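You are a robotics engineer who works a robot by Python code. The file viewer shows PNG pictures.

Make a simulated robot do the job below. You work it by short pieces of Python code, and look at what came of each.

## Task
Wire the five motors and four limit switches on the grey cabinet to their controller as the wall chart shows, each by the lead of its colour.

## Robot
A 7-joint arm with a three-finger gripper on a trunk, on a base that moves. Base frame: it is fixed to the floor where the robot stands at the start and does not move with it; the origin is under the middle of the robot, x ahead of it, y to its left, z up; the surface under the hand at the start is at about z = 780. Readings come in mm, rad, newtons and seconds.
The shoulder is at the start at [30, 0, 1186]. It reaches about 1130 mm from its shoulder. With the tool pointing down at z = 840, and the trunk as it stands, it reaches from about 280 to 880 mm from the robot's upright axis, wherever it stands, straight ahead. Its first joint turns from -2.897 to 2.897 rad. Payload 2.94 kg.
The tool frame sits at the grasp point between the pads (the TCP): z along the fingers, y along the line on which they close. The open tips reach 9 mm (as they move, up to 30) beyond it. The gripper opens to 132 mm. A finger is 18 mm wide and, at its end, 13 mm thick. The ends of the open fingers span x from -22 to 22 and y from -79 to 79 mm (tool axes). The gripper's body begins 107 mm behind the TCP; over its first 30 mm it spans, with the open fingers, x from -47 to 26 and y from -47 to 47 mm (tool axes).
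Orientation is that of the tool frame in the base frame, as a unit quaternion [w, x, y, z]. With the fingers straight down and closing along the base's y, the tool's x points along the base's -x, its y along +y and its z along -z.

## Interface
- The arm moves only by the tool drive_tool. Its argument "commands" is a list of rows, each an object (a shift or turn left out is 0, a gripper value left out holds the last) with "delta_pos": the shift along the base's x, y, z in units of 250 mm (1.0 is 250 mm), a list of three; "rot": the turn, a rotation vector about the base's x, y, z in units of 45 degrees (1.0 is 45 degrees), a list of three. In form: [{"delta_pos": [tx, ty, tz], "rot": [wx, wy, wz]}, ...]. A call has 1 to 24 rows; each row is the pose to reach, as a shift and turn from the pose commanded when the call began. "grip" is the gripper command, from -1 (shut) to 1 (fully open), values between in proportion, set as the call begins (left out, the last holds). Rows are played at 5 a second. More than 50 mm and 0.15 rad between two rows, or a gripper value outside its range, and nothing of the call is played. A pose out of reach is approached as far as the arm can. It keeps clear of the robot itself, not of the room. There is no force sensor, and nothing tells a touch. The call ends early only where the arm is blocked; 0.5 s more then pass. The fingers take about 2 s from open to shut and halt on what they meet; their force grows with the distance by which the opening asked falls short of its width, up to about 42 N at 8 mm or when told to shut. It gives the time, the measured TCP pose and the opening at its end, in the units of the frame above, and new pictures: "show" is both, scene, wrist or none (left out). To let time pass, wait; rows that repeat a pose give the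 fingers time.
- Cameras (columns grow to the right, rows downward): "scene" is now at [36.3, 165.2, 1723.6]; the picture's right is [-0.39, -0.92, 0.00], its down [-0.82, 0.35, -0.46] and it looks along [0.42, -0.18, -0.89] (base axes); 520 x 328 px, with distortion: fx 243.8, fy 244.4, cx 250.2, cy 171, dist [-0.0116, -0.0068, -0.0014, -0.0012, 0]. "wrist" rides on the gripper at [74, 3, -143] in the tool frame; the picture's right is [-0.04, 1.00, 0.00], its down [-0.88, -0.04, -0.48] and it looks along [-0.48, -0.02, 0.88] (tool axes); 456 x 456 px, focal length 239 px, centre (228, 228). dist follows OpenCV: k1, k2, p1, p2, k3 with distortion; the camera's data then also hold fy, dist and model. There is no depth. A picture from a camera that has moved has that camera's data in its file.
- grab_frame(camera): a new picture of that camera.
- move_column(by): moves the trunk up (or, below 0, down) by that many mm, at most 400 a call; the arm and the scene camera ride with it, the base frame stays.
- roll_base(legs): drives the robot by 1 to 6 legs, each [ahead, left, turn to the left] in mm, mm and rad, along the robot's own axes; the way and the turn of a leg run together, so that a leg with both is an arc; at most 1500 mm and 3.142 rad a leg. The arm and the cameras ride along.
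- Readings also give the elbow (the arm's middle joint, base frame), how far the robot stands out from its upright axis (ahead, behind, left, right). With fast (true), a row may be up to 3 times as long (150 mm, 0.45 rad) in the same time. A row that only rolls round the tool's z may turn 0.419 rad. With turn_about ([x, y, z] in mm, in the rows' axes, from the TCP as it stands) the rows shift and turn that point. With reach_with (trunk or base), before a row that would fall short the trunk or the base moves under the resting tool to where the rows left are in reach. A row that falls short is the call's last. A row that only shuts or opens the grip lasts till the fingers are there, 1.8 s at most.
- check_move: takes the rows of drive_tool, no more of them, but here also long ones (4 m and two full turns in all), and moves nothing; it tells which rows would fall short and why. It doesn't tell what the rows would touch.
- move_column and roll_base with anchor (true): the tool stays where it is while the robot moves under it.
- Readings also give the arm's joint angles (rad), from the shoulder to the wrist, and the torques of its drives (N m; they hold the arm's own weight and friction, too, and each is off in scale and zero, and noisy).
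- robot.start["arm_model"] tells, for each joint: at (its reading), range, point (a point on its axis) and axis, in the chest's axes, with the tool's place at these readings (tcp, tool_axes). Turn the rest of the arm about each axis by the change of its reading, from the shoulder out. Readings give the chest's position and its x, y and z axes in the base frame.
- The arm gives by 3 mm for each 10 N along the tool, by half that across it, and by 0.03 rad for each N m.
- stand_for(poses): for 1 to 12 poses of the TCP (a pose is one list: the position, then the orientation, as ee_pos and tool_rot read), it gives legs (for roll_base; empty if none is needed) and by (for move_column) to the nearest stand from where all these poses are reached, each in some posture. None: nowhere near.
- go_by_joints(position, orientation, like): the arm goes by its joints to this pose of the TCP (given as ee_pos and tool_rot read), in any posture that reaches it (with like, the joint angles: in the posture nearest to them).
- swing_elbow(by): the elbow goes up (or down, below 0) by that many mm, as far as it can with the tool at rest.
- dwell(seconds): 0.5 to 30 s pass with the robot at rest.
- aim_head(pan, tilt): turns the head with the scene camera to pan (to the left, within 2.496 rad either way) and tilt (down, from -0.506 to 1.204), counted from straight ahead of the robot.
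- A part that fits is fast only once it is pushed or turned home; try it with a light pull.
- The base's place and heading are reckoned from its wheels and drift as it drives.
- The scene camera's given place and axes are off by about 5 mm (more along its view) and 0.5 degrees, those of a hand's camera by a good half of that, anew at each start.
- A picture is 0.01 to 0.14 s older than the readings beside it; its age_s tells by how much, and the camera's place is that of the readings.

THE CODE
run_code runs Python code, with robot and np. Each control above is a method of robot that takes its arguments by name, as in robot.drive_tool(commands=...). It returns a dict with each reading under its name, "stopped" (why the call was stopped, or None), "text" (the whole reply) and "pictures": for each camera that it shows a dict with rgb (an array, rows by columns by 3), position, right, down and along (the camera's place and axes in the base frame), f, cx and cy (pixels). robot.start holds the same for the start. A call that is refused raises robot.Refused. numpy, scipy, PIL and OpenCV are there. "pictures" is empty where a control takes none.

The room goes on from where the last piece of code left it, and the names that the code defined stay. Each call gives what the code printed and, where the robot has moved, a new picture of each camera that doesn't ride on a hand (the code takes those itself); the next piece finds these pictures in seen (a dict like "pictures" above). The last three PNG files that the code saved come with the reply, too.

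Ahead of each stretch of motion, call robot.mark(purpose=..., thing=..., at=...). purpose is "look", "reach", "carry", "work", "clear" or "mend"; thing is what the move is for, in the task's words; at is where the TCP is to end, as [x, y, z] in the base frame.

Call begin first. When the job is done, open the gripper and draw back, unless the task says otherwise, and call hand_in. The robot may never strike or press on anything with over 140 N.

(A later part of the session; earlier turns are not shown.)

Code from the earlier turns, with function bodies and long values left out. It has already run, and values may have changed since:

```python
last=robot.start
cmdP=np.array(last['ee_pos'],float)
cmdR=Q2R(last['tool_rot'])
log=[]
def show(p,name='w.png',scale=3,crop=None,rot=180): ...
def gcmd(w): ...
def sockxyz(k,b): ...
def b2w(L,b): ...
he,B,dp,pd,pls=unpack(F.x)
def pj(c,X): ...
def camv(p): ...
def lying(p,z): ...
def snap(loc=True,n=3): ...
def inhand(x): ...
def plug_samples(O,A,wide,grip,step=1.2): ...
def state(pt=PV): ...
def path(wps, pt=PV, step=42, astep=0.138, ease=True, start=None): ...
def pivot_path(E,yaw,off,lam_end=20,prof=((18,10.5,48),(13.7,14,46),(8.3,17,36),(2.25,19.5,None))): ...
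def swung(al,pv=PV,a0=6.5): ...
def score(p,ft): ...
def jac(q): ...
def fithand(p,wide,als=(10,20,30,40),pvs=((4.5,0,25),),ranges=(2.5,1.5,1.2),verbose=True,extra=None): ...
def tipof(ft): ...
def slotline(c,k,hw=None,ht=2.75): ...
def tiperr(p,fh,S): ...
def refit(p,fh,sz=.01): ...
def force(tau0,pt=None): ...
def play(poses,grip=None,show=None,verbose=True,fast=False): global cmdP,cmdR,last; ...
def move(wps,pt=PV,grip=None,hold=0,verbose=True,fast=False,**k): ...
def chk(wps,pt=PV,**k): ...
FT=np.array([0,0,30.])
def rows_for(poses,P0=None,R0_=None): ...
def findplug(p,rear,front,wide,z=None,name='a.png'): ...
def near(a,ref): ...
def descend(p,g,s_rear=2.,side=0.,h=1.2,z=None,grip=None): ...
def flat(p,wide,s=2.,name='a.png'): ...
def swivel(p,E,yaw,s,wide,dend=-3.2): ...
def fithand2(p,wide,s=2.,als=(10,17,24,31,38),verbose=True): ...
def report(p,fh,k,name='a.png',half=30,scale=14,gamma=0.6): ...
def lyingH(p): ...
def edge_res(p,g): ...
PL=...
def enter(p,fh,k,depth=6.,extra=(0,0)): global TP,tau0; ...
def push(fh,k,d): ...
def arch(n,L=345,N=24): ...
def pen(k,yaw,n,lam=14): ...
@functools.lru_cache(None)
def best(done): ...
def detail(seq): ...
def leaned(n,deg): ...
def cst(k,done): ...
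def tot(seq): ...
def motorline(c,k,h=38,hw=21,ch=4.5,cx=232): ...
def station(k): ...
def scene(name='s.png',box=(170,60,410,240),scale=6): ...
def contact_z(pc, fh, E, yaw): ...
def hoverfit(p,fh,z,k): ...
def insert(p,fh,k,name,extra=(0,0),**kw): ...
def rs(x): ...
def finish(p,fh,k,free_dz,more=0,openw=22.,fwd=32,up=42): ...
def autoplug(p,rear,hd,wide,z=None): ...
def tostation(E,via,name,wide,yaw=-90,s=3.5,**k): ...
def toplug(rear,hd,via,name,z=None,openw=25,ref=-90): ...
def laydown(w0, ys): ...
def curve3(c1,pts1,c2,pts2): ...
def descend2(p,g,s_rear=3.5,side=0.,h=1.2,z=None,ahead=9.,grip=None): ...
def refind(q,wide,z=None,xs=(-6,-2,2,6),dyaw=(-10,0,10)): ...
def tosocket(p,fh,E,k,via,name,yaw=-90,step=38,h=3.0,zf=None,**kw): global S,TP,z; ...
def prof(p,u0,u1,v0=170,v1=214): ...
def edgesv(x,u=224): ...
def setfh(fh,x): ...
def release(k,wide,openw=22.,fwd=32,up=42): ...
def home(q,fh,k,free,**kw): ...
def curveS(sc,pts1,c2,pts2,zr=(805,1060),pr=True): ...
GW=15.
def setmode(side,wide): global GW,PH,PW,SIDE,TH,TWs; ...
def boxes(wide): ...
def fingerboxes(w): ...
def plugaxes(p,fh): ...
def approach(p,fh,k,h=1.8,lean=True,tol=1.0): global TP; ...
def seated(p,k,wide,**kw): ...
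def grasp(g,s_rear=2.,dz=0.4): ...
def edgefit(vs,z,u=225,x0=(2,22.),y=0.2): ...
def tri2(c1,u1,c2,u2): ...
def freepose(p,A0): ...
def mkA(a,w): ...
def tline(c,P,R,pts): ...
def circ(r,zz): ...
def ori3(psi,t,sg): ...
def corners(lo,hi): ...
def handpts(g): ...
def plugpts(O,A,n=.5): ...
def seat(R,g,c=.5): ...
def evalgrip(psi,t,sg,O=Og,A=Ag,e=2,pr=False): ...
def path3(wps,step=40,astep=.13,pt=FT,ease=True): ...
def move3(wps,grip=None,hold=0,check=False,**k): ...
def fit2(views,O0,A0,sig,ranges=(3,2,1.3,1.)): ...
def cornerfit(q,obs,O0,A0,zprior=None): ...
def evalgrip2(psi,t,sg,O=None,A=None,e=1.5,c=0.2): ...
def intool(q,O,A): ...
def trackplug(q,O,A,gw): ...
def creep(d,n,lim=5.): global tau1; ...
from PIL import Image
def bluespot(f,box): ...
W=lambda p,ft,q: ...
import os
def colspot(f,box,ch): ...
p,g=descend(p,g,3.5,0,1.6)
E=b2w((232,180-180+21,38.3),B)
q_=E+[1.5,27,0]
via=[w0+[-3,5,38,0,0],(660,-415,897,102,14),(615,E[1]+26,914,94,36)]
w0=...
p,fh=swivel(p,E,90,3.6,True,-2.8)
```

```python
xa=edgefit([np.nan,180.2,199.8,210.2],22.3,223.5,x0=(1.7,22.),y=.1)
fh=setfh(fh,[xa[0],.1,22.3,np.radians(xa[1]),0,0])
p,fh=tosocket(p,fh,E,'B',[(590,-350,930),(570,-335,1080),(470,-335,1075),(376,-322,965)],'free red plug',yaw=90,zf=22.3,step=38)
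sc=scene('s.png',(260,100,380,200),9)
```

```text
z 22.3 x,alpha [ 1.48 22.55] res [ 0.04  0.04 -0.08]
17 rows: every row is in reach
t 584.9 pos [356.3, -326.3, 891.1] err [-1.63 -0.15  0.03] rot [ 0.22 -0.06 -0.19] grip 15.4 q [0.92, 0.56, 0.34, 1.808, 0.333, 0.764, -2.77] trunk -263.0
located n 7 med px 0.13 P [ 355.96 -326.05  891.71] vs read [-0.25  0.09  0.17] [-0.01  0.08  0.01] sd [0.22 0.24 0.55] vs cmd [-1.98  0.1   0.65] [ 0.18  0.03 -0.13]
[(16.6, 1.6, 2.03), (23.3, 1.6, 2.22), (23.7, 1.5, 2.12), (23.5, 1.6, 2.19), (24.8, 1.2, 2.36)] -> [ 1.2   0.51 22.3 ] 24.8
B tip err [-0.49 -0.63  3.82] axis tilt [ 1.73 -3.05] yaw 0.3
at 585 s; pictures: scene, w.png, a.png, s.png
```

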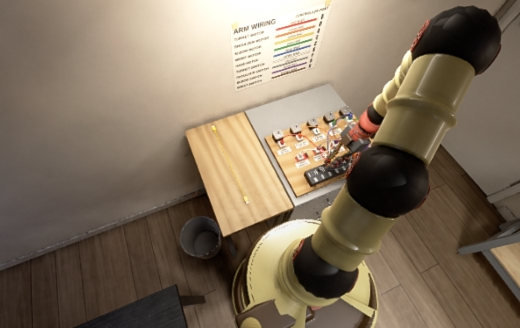

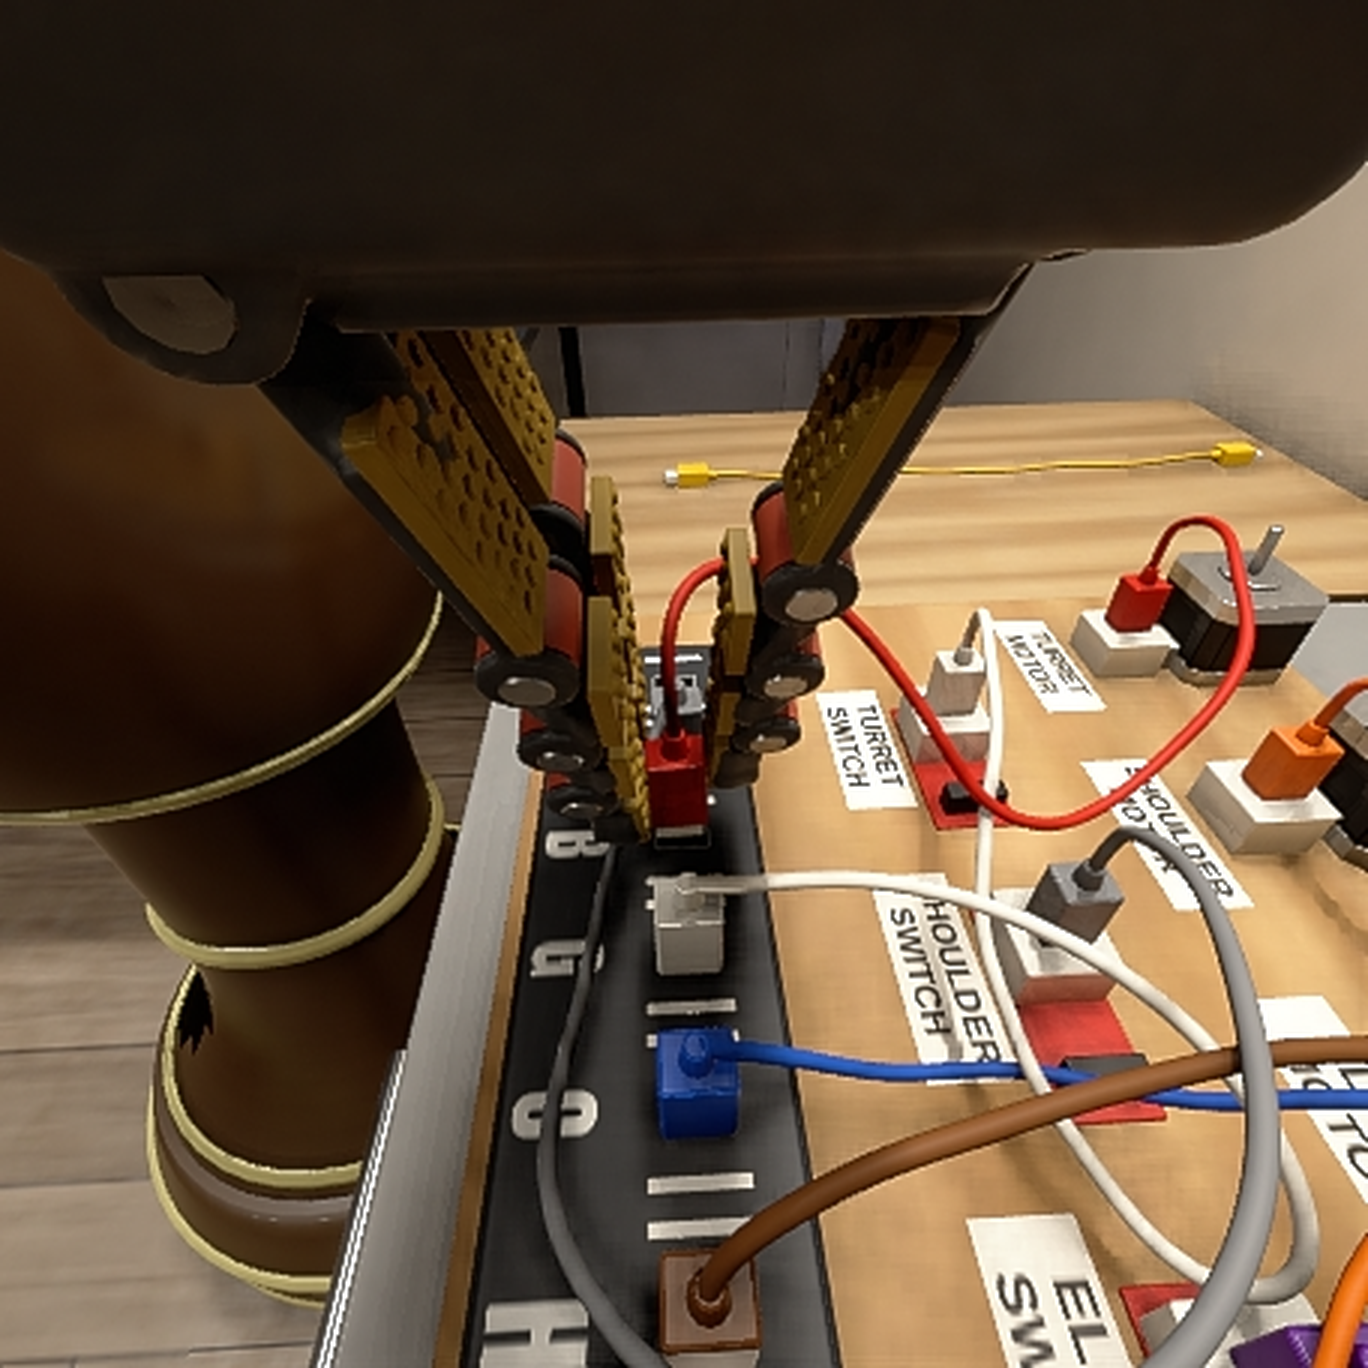

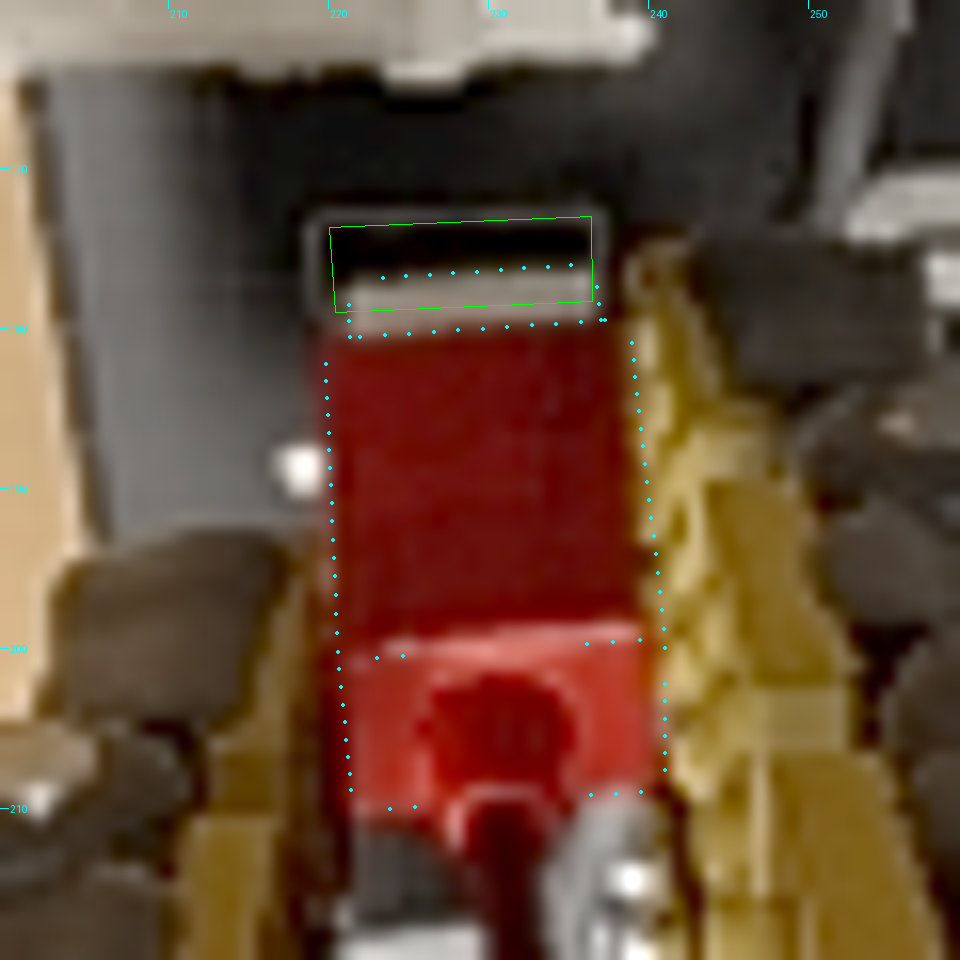

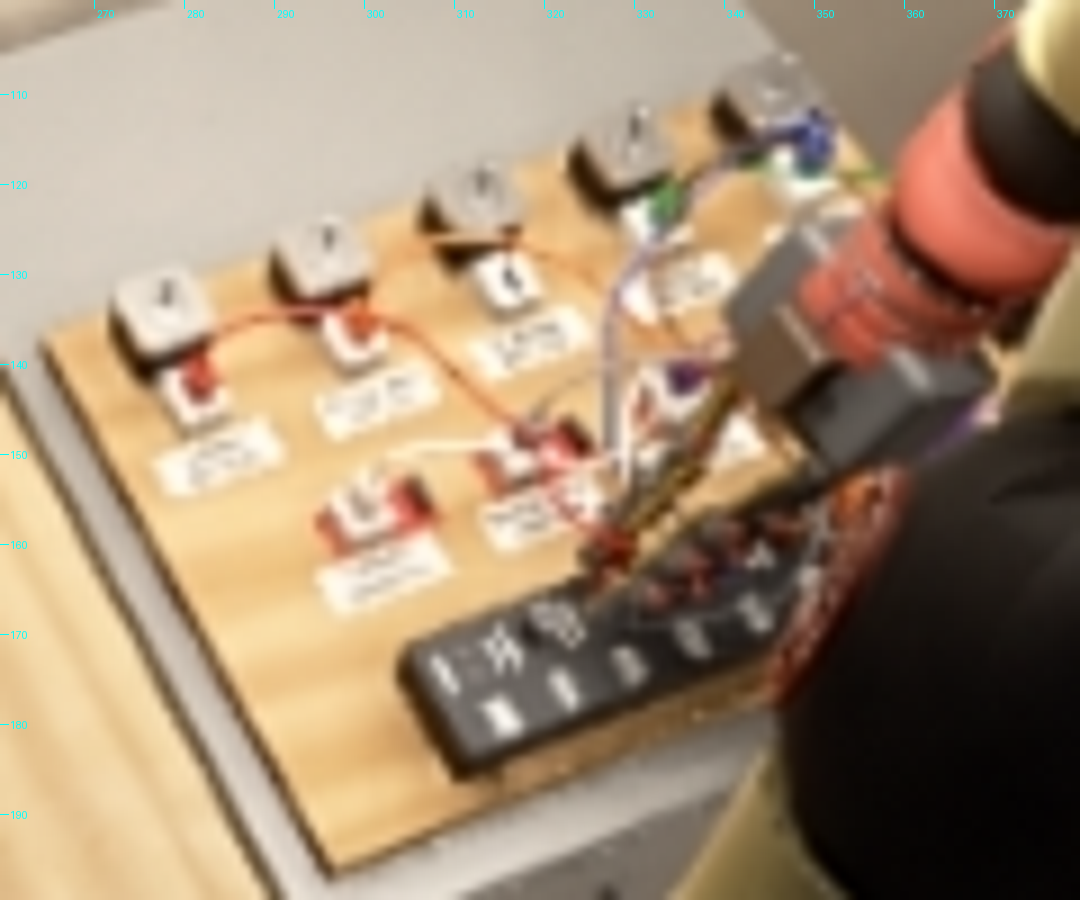

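```python
prof(p,223,225,173,212)
xa=edgefit([177.1,180.3,199.8,210.1],22.3,224,x0=(1.5,23.),y=.4)
fh=setfh(fh,[xa[0],.4,22.3,np.radians(xa[1]),fh['x'][4],fh['x'][5]])
p=approach(p,fh,'B',h=1.7)
e=report(p,fh,'B',scale=16)
```

```text
173 [28 25 23] | 174 [5 4 2] | 175 [1 0 0] | 176 [2 0 0] | 177 [35 28 19] | 178 [101  91  78] | 179 [100  86  71] | 180 [94 68 56] | 181 [53 11  4] | 182 [58  2  0] | 183 [63  2  1] | 184 [64  2  1] | 185 [64  3  2] | 186 [64  2  1] | 187 [64  2  1] | 188 [66  3  1] | 189 [69  4  3] | 190 [69  4  2] | 191 [68  4  3] | 192 [63  2  1] | 193 [60  2  1] | 194 [59  2  1] | 195 [58  2  1] | 196 [56  2  1] | 197 [57  3  1] | 198 [55  0  0] | 199 [63  3  1] | 200 [121  45  40] | 201 [108  17  11] | 202 [111  12   5] | 203 [114  12   6] | 204 [115  12   6] | 205 [119  15   9] | 206 [123  15   9] | 207 [131  17  10] | 208 [135  17   9] | 209 [135  23  15] | 210 [114  29  22] | 211 [54  9  4] | 
z 22.3 x,alpha [ 1.47 22.68] res [ 0.08 -0.12  0.04 -0.01]
t 585.7 pos [356.1, -327.1, 888.4] err [-2.22 -0.75 -0.68] rot [ 0.22 -0.06 -0.19] grip 15.4 q [0.92, 0.565, 0.34, 1.803, 0.333, 0.763, -2.77] trunk -269.0
located n 7 med px 0.16 P [ 356.45 -326.77  889.66] vs read [1.07 0.05 0.69] [-0.02  0.05  0.01] sd [0.22 0.24 0.54] vs cmd [-1.87 -0.42  0.57] [ 0.17  0.05 -0.15]
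B tip err [ 0.1  -0.53  1.62] axis tilt [ 1.72 -0.96] yaw 0.2
at 586 s; pictures: scene, a.png
```

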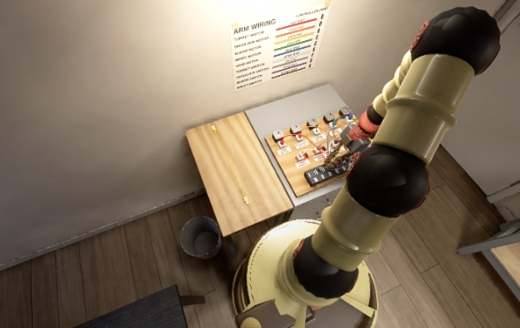

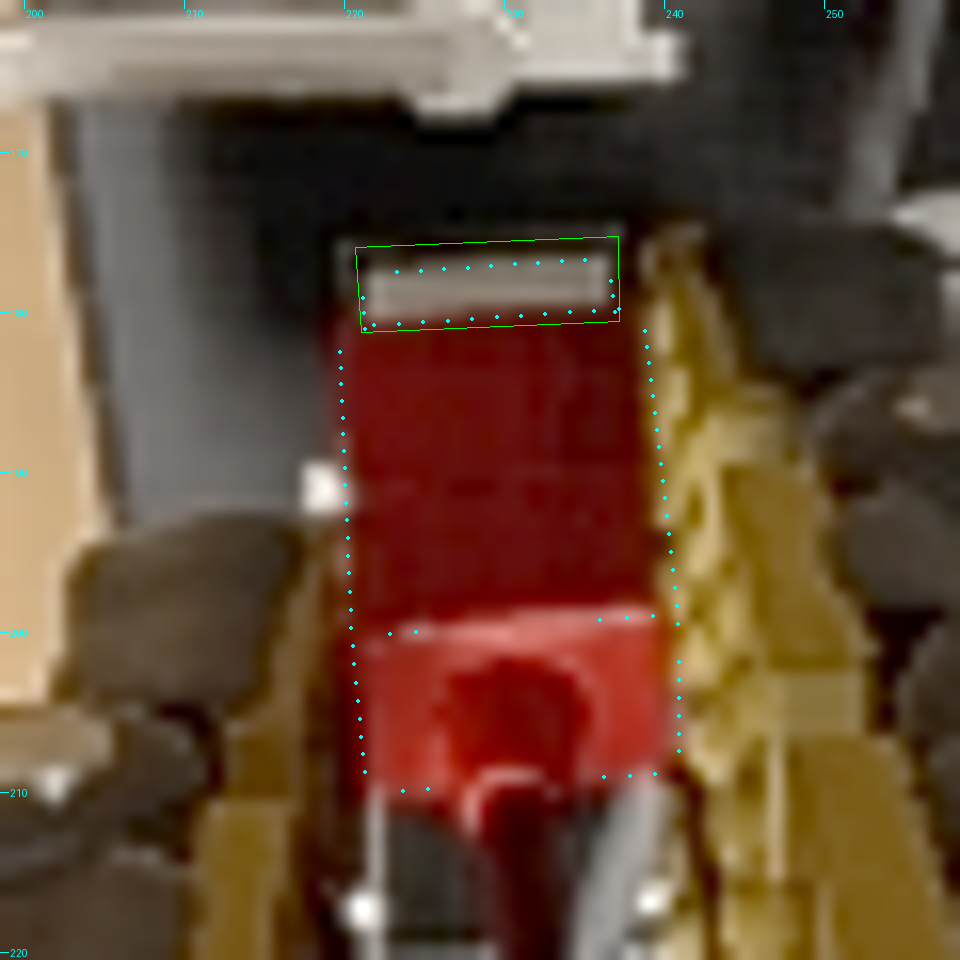

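```python
p,ok=insert(p,fh,'B','red plug into port B',extra=(0,0),openw=20,fwd=None,up=60)
print(ok)
```

```text
located n 5 med px 0.09 P [ 356.7  -325.92  885.3 ] vs read [0.36 0.58 0.08] [-0.02  0.06  0.03] sd [0.22 0.25 0.59] vs cmd [-1.52 -0.1   4.35] [ 0.41 -0.09 -0.11]
B tip err [ 0.47  0.53 -2.7 ] axis tilt [ 1.86 -0.72] yaw 0.3
F [0.52 2.31 5.89]
located n 5 med px 0.08 P [ 357.01 -326.11  879.36] vs read [1.32 0.98 0.37] [-0.01  0.04 -0.01] sd [0.21 0.26 0.57] vs cmd [-1.21 -0.29  9.1 ] [ 0.53  0.06 -0.1 ]
B tip err [ 0.64  0.45 -8.62] axis tilt [ 1.71 -0.59] yaw 0.3
F [-0.78  2.69 21.18]
located n 5 med px 0.14 P [ 356.88 -325.88  880.14] vs read [ 0.46 -0.08 -0.16] [-0.01  0.06  0.05] sd [0.21 0.25 0.58] vs cmd [-1.33 -0.06 -0.15] [-0.1  -0.08 -0.13]
B tip err [ 0.65  0.12 -7.92] axis tilt [ 1.85 -1.23] yaw 0.3
F [ 0.76 -2.22 -7.86]
t 592.5 pos [356.8, -348.5, 935.7] err [-1.46 -0.65  0.1 ] rot [-0.02 -0.14 -0.21] grip 20.1 q [0.942, 0.511, 0.304, 1.787, 0.29, 0.862, -2.738] trunk -269.0
located n 8 med px 0.15 P [ 356.57 -348.12  936.91] vs read [-0.13 -0.16  0.55] [-0.03  0.05 -0.03] sd [0.3  0.27 0.53] vs cmd [-1.69 -0.26  1.31] [-0.06 -0.04 -0.21]
B seat offset [-0.1   0.02  0.97] tilt [-1.24 -0.29] sd [0.18 0.2  0.47] rms 0.22
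True
at 593 s; pictures: scene, a.png, b.png, w.png
```

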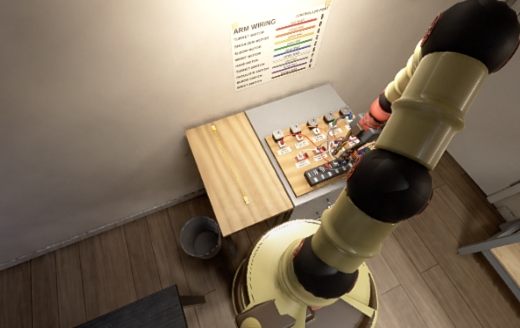

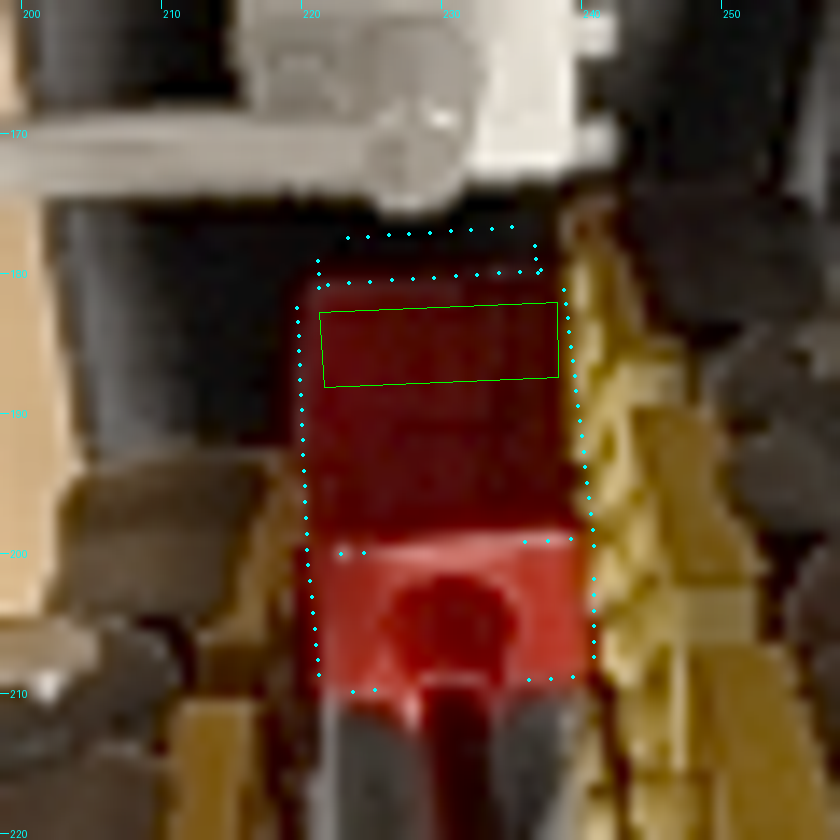

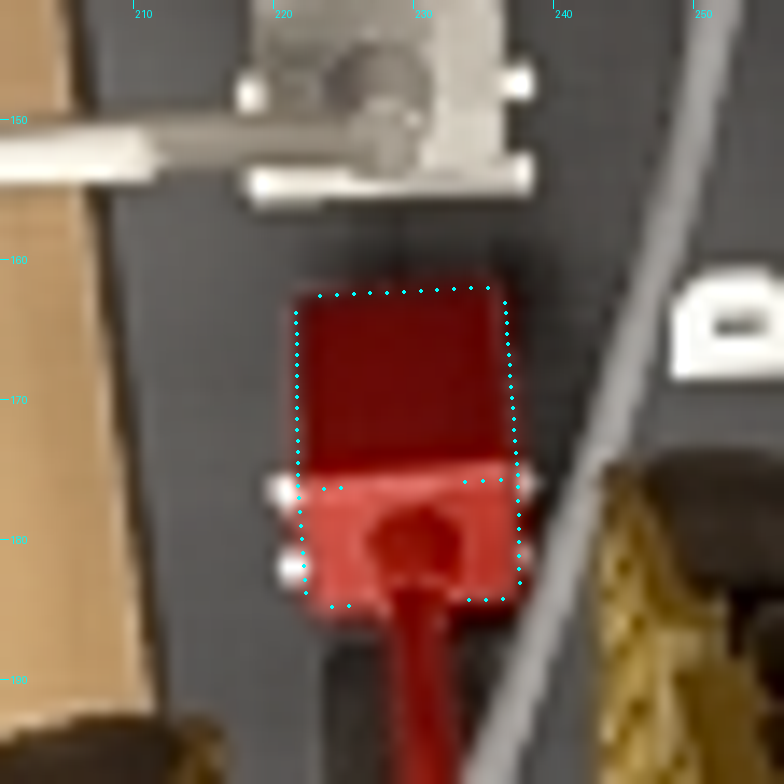

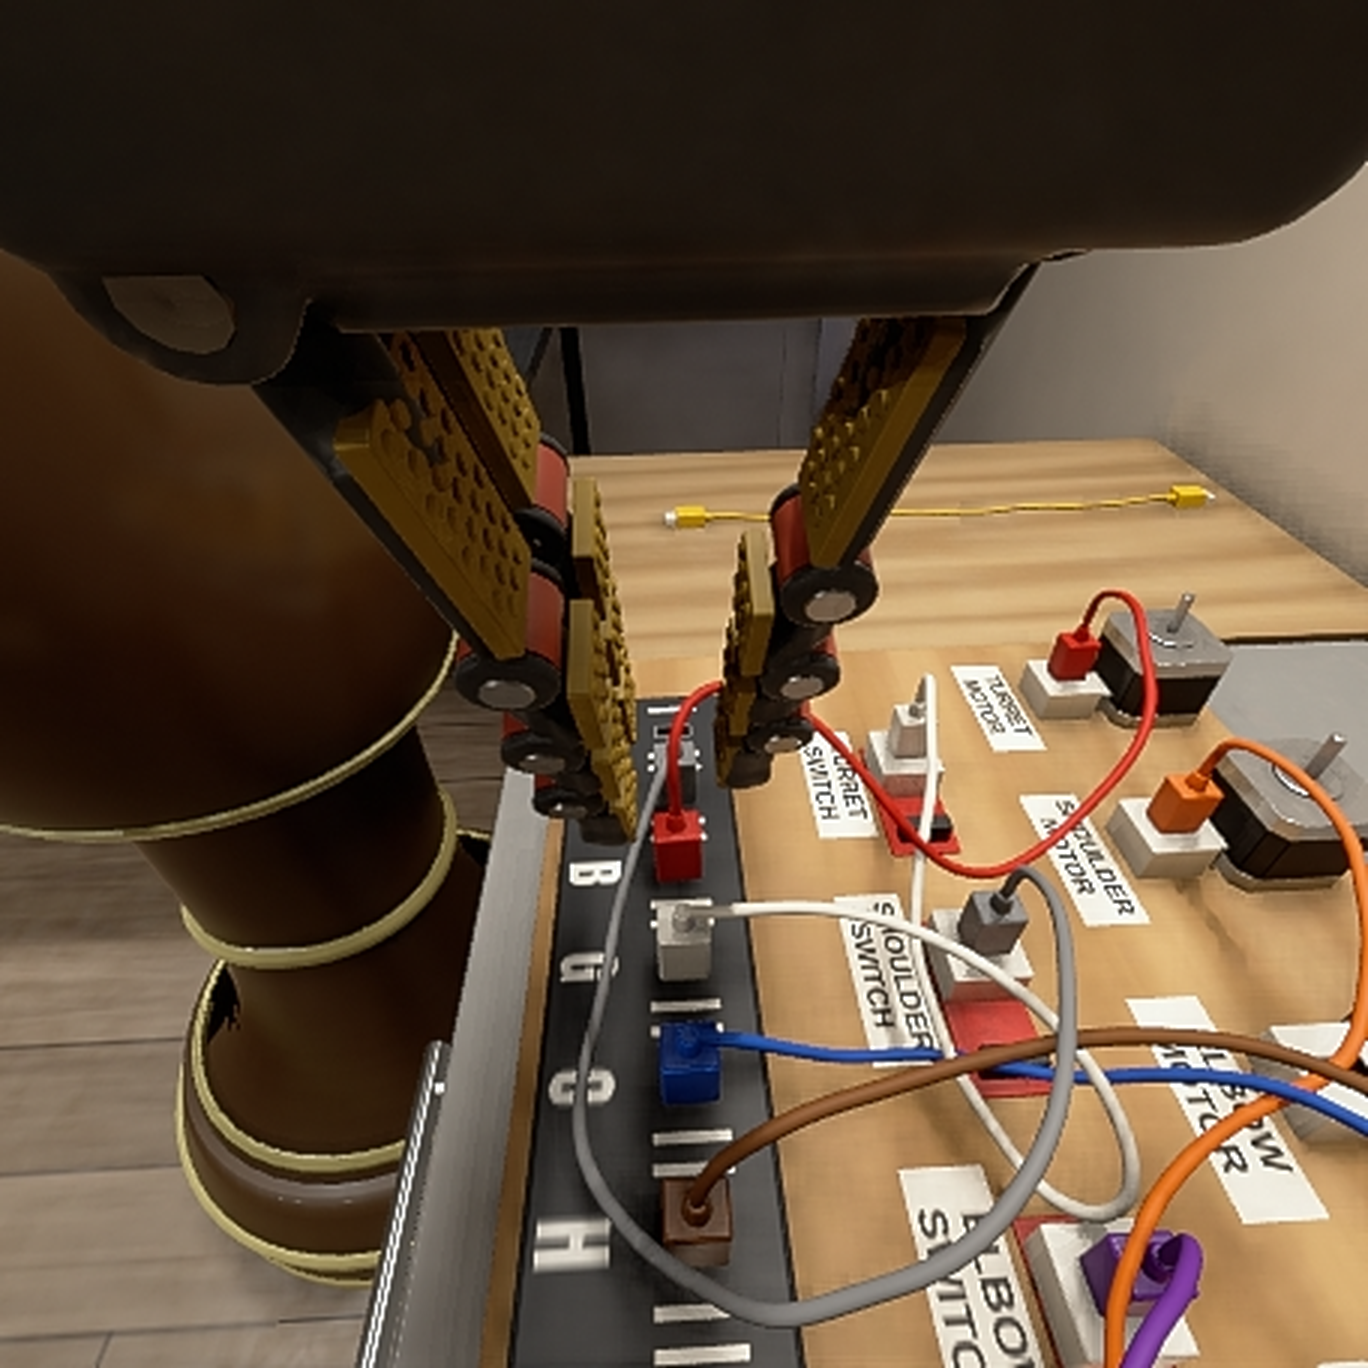

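```python
p=snap(n=6);pB=p
ims=[]
for k,wd in (('B',True),('G',False),('C',True),('H',False),('s2',False),('m2',True)):
    g_=seated(p,k,wd,draw='t.png');ims.append(Image.open('t.png').resize((450,450)).rotate(180))
M_=Image.new('RGB',(1350,900))
for i,im in enumerate(ims): M_.paste(im,((i%3)*450,(i//3)*450))
M_.save('a.png');os.remove('t.png')
c=camv(p)
for k in 'BGCH':
    S=sockxyz(k,B);print(k,pj(c,S+[0,-5.44,0]),pj(c,S+[0,-5.44,PL]),pj(c,S+[0,5.44,PL]))
prof(p,224,226,158,190)
for l in log[-6:]: print(l['time'],l['ee_pos'],l['grip_width'])
```

```text
located n 8 med px 0.15 P [ 356.57 -348.12  936.91] vs read [-0.13 -0.16  0.55] [-0.03  0.05 -0.03] sd [0.3  0.27 0.53] vs cmd [-1.69 -0.26  1.31] [-0.06 -0.04 -0.21]
B seat offset [-0.12  0.02  1.04] tilt [-1.21 -0.34] sd [0.18 0.2  0.46] rms 0.21
G seat offset [ 0.09 -0.05 -0.89] tilt [1.33 0.38] sd [0.19 0.19 0.51] rms 0.18
C seat offset [ 0.09 -0.04 -0.68] tilt [-0.69  0.63] sd [0.18 0.19 0.65] rms 0.23
H seat offset [-0.12  0.02 -1.4 ] tilt [-0.91  0.81] sd [0.22 0.17 1.  ] rms 0.29
s2 seat offset [ 0.21 -0.06  0.23] tilt [1.2  0.04] sd [0.2  0.18 0.5 ] rms 0.12
m2 seat offset [ 0.1  -0.07  0.14] tilt [ 1.3  -0.45] sd [0.23 0.17 0.34] rms 0.20
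B [228.94 161.42] [229.38 174.96] [229.78 183.93]
G [227.44 129.1 ] [227.82 142.12] [228.33 153.52]
C [225.52  87.85] [225.81  99.5 ] [226.48 114.46]
H [222.98  33.42] [223.08  41.97] [224.02  62.46]
158 [53 50 47] | 159 [45 42 39] | 160 [40 36 34] | 161 [41 32 29] | 162 [57 32 29] | 163 [61  9  8] | 164 [75  5  3] | 165 [80  3  2] | 166 [82  3  2] | 167 [83  4  2] | 168 [85  4  2] | 169 [86  4  2] | 170 [87  5  2] | 171 [86  5  2] | 172 [88  6  3] | 173 [90  6  2] | 174 [92  2  0] | 175 [109   2   0] | 176 [193  67  57] | 177 [218  83  72] | 178 [200  63  51] | 179 [199  64  52] | 180 [198  65  54] | 181 [197  65  54] | 182 [196  63  52] | 183 [195  62  51] | 184 [191  70  60] | 185 [142  55  49] | 186 [75 34 30] | 187 [53 40 38] | 188 [32 27 25] | 189 [26 22 19] | 
585.7 [356.1, -327.1, 888.4] 15.4
586.8 [356.9, -326.3, 885.1] 15.4
588.0 [355.9, -327.2, 879.0] 15.4
589.2 [356.6, -325.7, 880.0] 15.4
590.6 [357.1, -325.0, 881.8] 20.1
592.5 [356.8, -348.5, 935.7] 20.1
at 593 s; pictures: a.png
```

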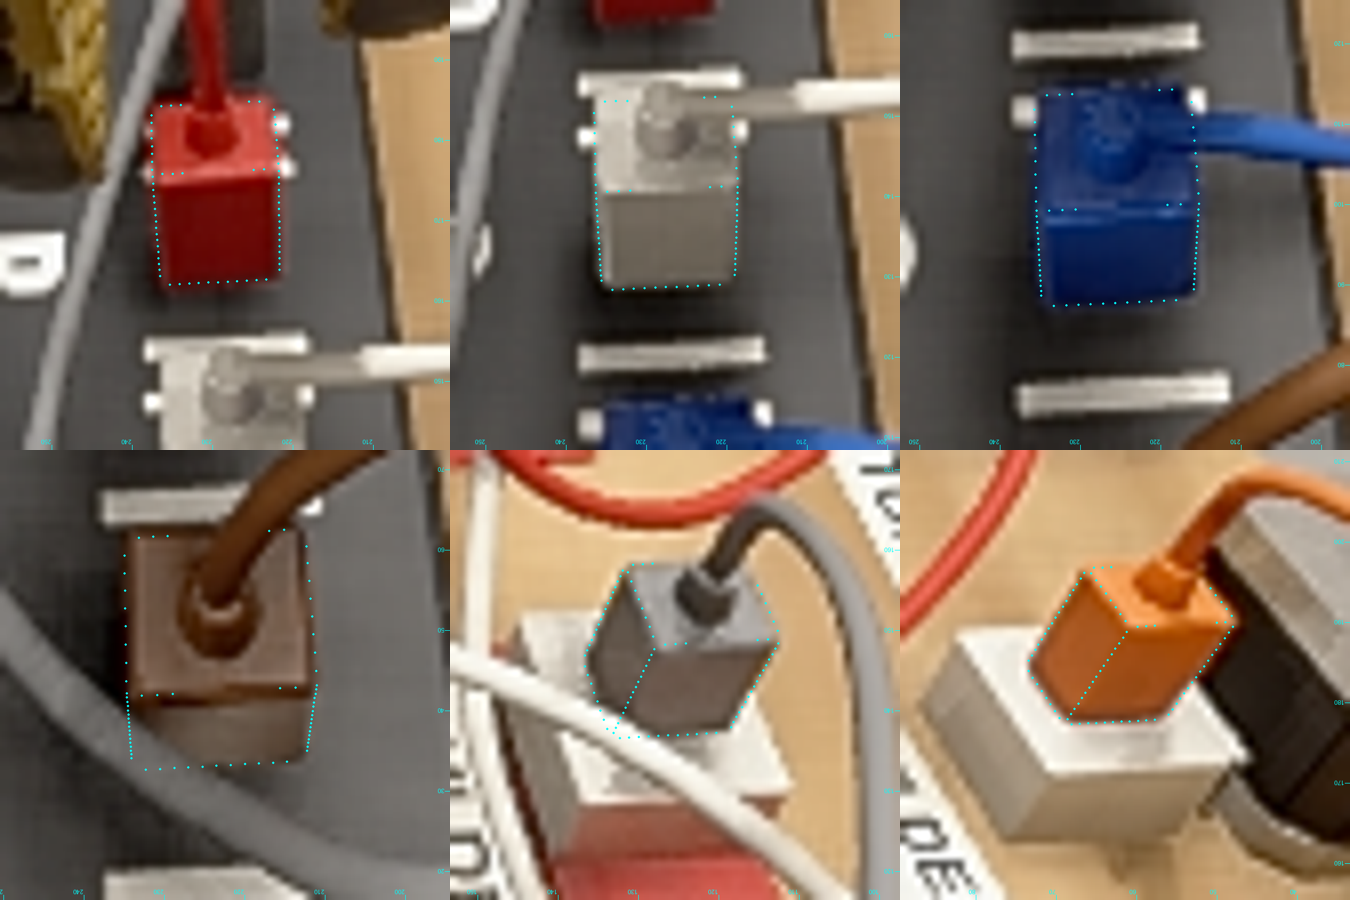

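```python
print('orange near m3');
c1=camv(pB)
robot.mark(purpose='mend',thing='red plug in port B',at=[357,-326,880])
ax=cmdR.apply([0,0,1.]);w0=state(FT)
move([w0+np.r_[ax*60,0,0]],pt=FT,step=16)
move([state(FT)],pt=FT,grip=gcmd(GW-4.5),hold=3)
p=snap();e=report(p,fh,'B');tau0=np.array(last['joint torques']);free=(p['Pv']-p['cmdP'])[2];print('free',free,last['ee_pos'])
q=push(fh,'B',[0,0,-8.5]);print(last['ee_pos'])
```

```text
orange near m3
t 594.0 pos [356.0, -326.2, 880.2] err [-2.22 -0.38  0.41] rot [ 0.06  0.09 -0.16] grip 20.1 q [0.918, 0.567, 0.365, 1.789, 0.335, 0.75, -2.773] trunk -269.0
t 595.5 pos [356.5, -326.0, 880.5] err [-1.72 -0.18  0.71] rot [ 0.29  0.17 -0.15] grip 15.2 q [0.918, 0.571, 0.363, 1.785, 0.333, 0.757, -2.772] trunk -269.0
located n 6 med px 0.16 P [ 356.54 -325.45  881.89] vs read [ 0.95 -0.08  1.01] [-0.02  0.02  0.01] sd [0.21 0.24 0.57] vs cmd [-1.67  0.37  2.09] [ 0.29  0.27 -0.1 ]
B tip err [-0.01  0.89 -6.13] axis tilt [ 1.5  -0.84] yaw 0.3
free 2.094920425701389 [356.5, -326.0, 880.5]
located n 5 med px 0.14 P [ 357.24 -325.83  880.1 ] vs read [0.59 0.32 0.13] [-0.01  0.06  0.04] sd [0.21 0.27 0.58] vs cmd [-0.98 -0.01  8.81] [ 0.56  0.26 -0.1 ]
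B tip err [ 0.7   0.75 -7.89] axis tilt [ 1.51 -0.57] yaw 0.3
F [-0.92  1.85 14.93]
[357.4, -326.6, 878.9]
at 596 s; pictures: scene, a.png
```

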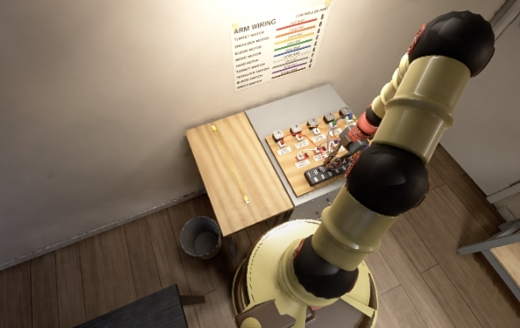

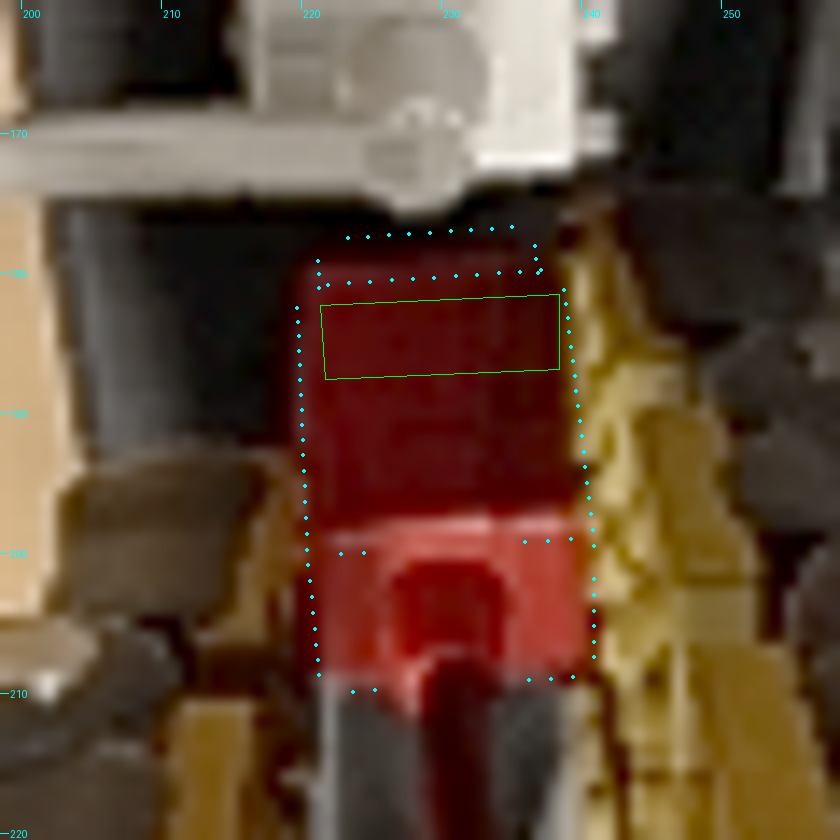

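```python
g1=seated(p,'B',True);g2=seated(q,'B',True,draw='b.png')
q2=push(fh,'B',[0,0,-3.0]);print(last['ee_pos']);g3=seated(q2,'B',True,draw='b.png')
```

```text
B seat offset [ 0.02 -0.02  0.91] tilt [-0.58 -2.5 ] sd [0.16 0.2  0.37] rms 0.36
B seat offset [ 0.24 -0.02 -0.82] tilt [ 0.16 -1.02] sd [0.15 0.2  0.37] rms 0.29
located n 5 med px 0.17 P [ 357.51 -326.59  879.53] vs read [0.99 0.72 0.37] [0.02 0.04 0.11] sd [0.21 0.28 0.57] vs cmd [-0.71 -0.77 11.24] [ 0.56  0.17 -0.12]
B tip err [ 1.05 -0.01 -8.46] axis tilt [ 1.6  -0.57] yaw 0.3
F [-1.13  2.11 23.13]
[356.3, -327.1, 878.9]
B seat offset [ 0.4  -0.03 -1.33] tilt [ 0.9  -0.69] sd [0.16 0.2  0.38] rms 0.30
at 597 s; pictures: scene, a.png, b.png
```

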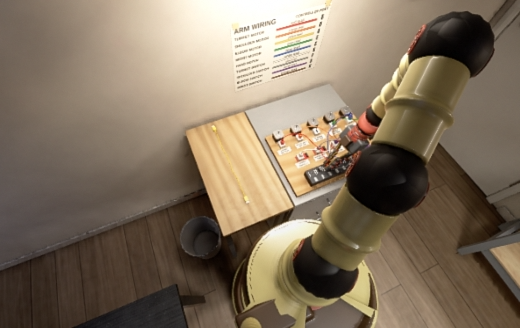

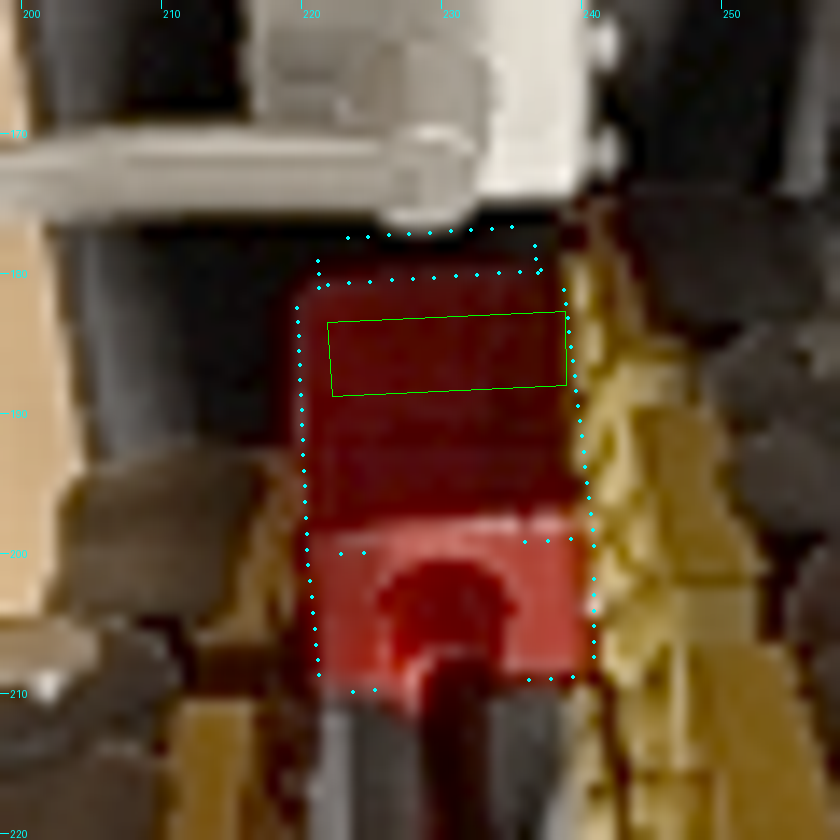

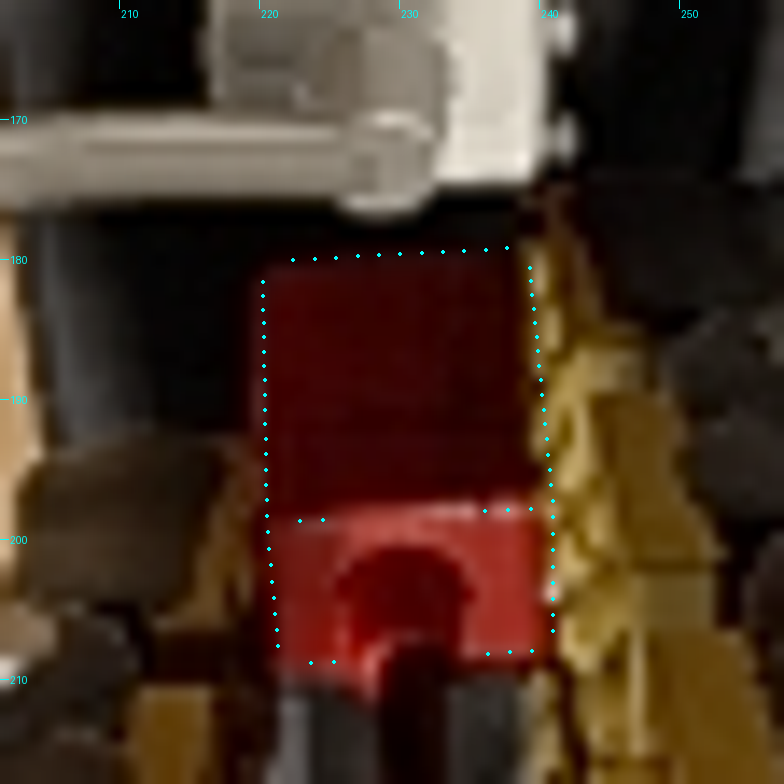

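```python
print(cmdP)
move([state(FT)+[0,0,877.6-cmdP[2],0,0]],pt=FT,step=5,ease=False)
p=release('B',True,openw=20,fwd=None,up=60)
for k,wd in (('G',False),('C',True),('s2',False),('s1',False),('m1',True),('m2',True)): g_=seated(p,k,wd)
```

```text
[ 358.22 -325.82  868.29]
t 597.5 pos [356.5, -326.9, 879.0] err [-1.72 -1.08  1.4 ] rot [ 0.22  0.25 -0.13] grip 15.2 q [0.916, 0.574, 0.365, 1.778, 0.332, 0.756, -2.765] trunk -269.0
t 600.2 pos [356.6, -347.2, 934.1] err [-1.66  0.65  1.19] rot [ 0.06  0.25 -0.13] grip 19.8 q [0.939, 0.511, 0.321, 1.772, 0.286, 0.866, -2.73] trunk -269.0
located n 8 med px 0.18 P [ 356.98 -347.33  934.7 ] vs read [ 0.42  0.54 -0.52] [-0.02  0.03 -0.02] sd [0.3  0.27 0.52] vs cmd [-1.28  0.52  1.79] [-0.03  0.36 -0.18]
B seat offset [-0.18  0.   -0.36] tilt [-0.9   0.34] sd [0.17 0.2  0.48] rms 0.20
G seat offset [ 0.04 -0.02 -0.5 ] tilt [1.13 0.4 ] sd [0.17 0.19 0.5 ] rms 0.11
C seat offset [ 0.03 -0.   -0.68] tilt [-1.3   0.48] sd [0.16 0.19 0.65] rms 0.15
s2 seat offset [ 0.1  -0.04 -0.11] tilt [0.48 0.94] sd [0.2  0.18 0.49] rms 0.18
s1 seat offset [ 0.15 -0.03 -0.24] tilt [0.68 0.33] sd [0.21 0.19 0.39] rms 0.21
m1 seat offset [ 0.07 -0.02  0.45] tilt [ 0.94 -0.36] sd [0.22 0.19 0.34] rms 0.11
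m2 seat offset [ 0.07 -0.05  0.5 ] tilt [ 1.62 -0.83] sd [0.22 0.17 0.34] rms 0.19
at 600 s; pictures: scene, b.png, w.png
```

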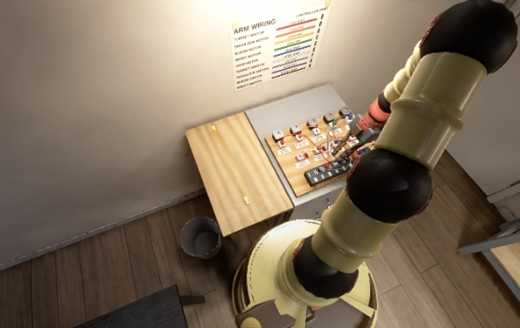

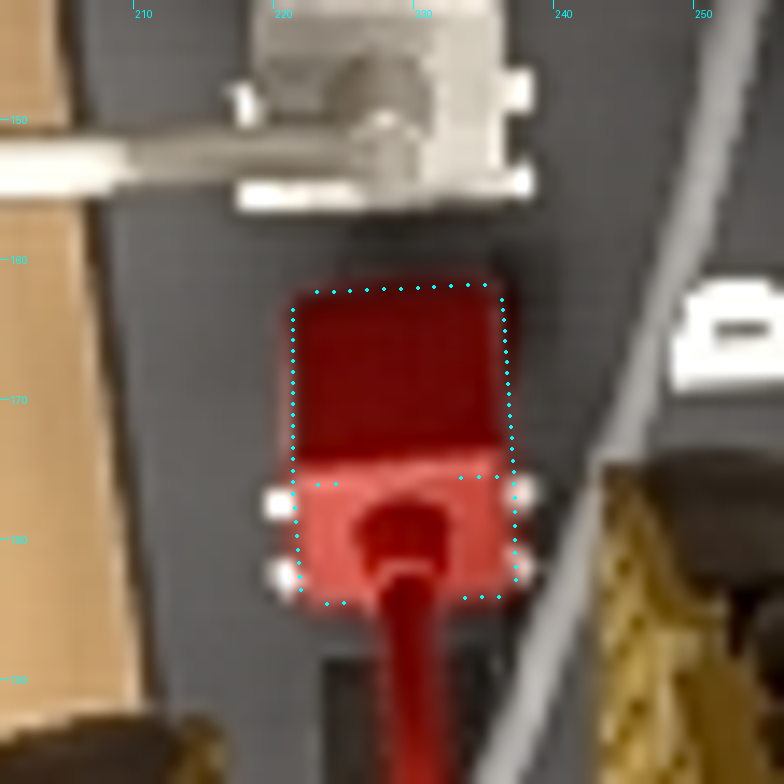

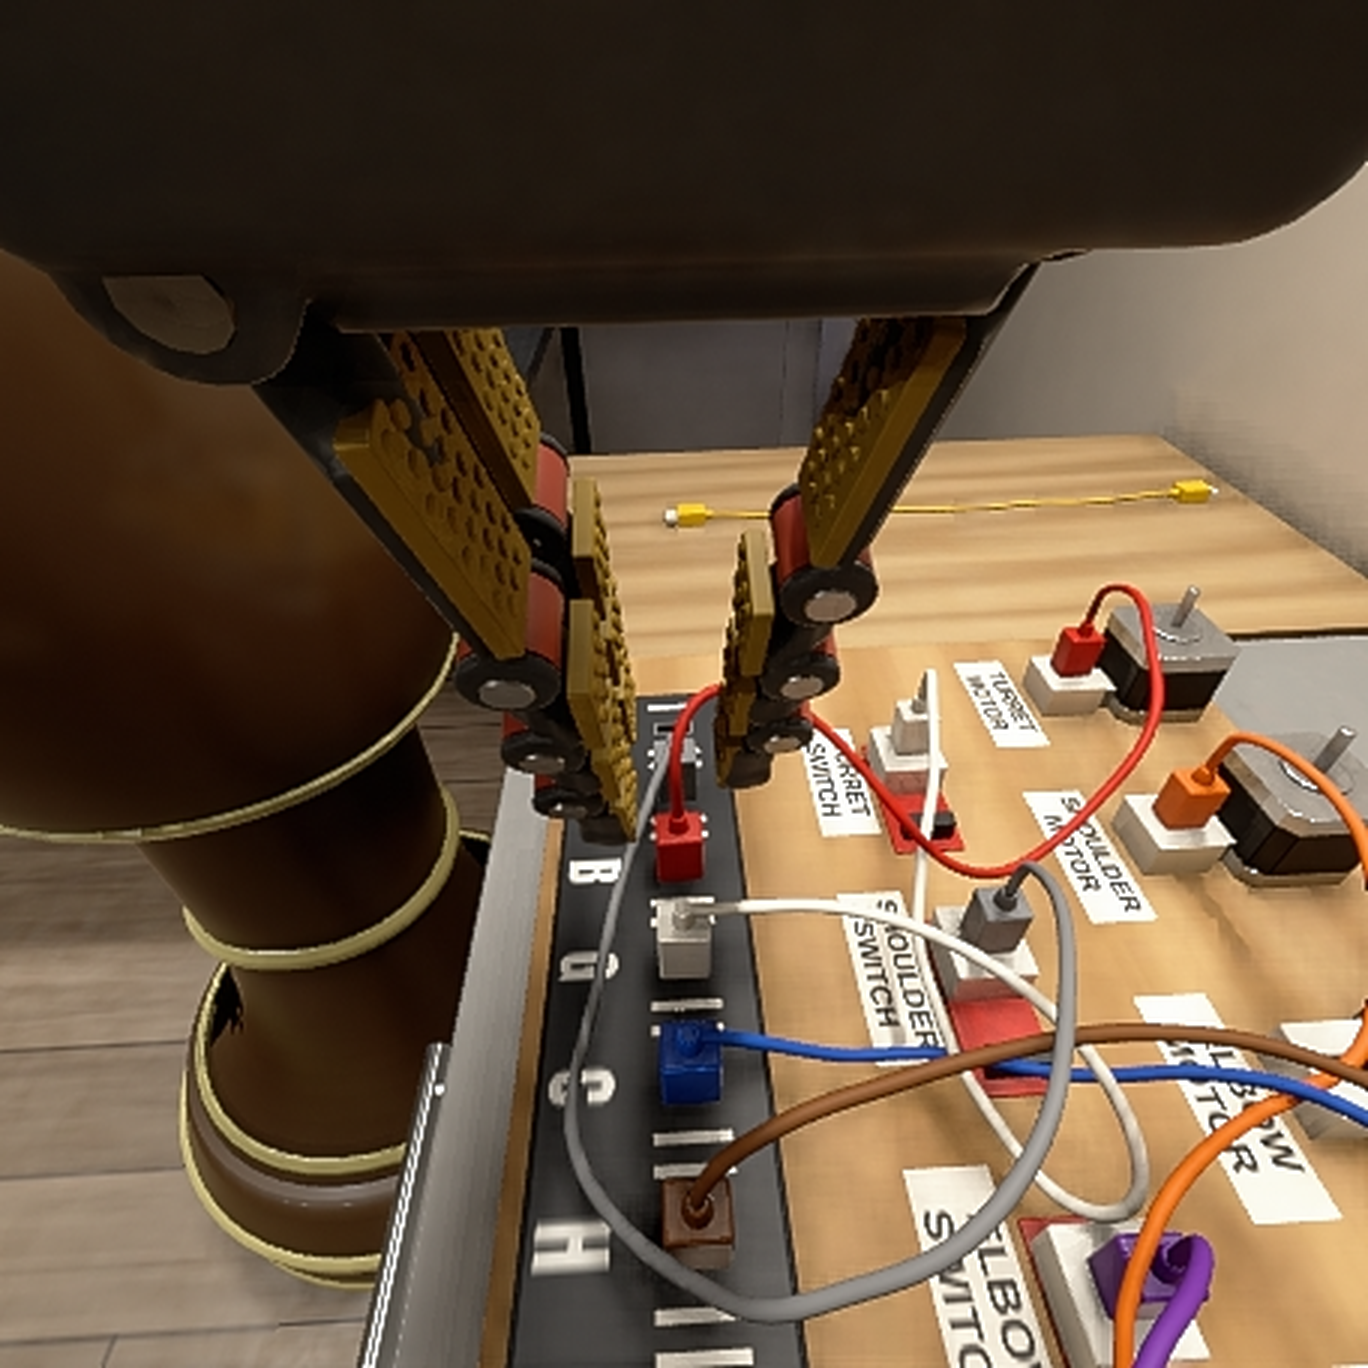

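```python
import inspect
sc=scene('s.png',box=(100,40,420,260),scale=4)
p=snap();show(p,'w.png',scale=2)
print(state(FT))
```

```text
located n 8 med px 0.18 P [ 356.98 -347.33  934.7 ] vs read [ 0.42  0.54 -0.52] [-0.02  0.03 -0.02] sd [0.3  0.27 0.52] vs cmd [-1.28  0.52  1.79] [-0.03  0.36 -0.18]
[ 358.24 -336.84  905.     90.1    21.55]
at 600 s; pictures: s.png, w.png
```

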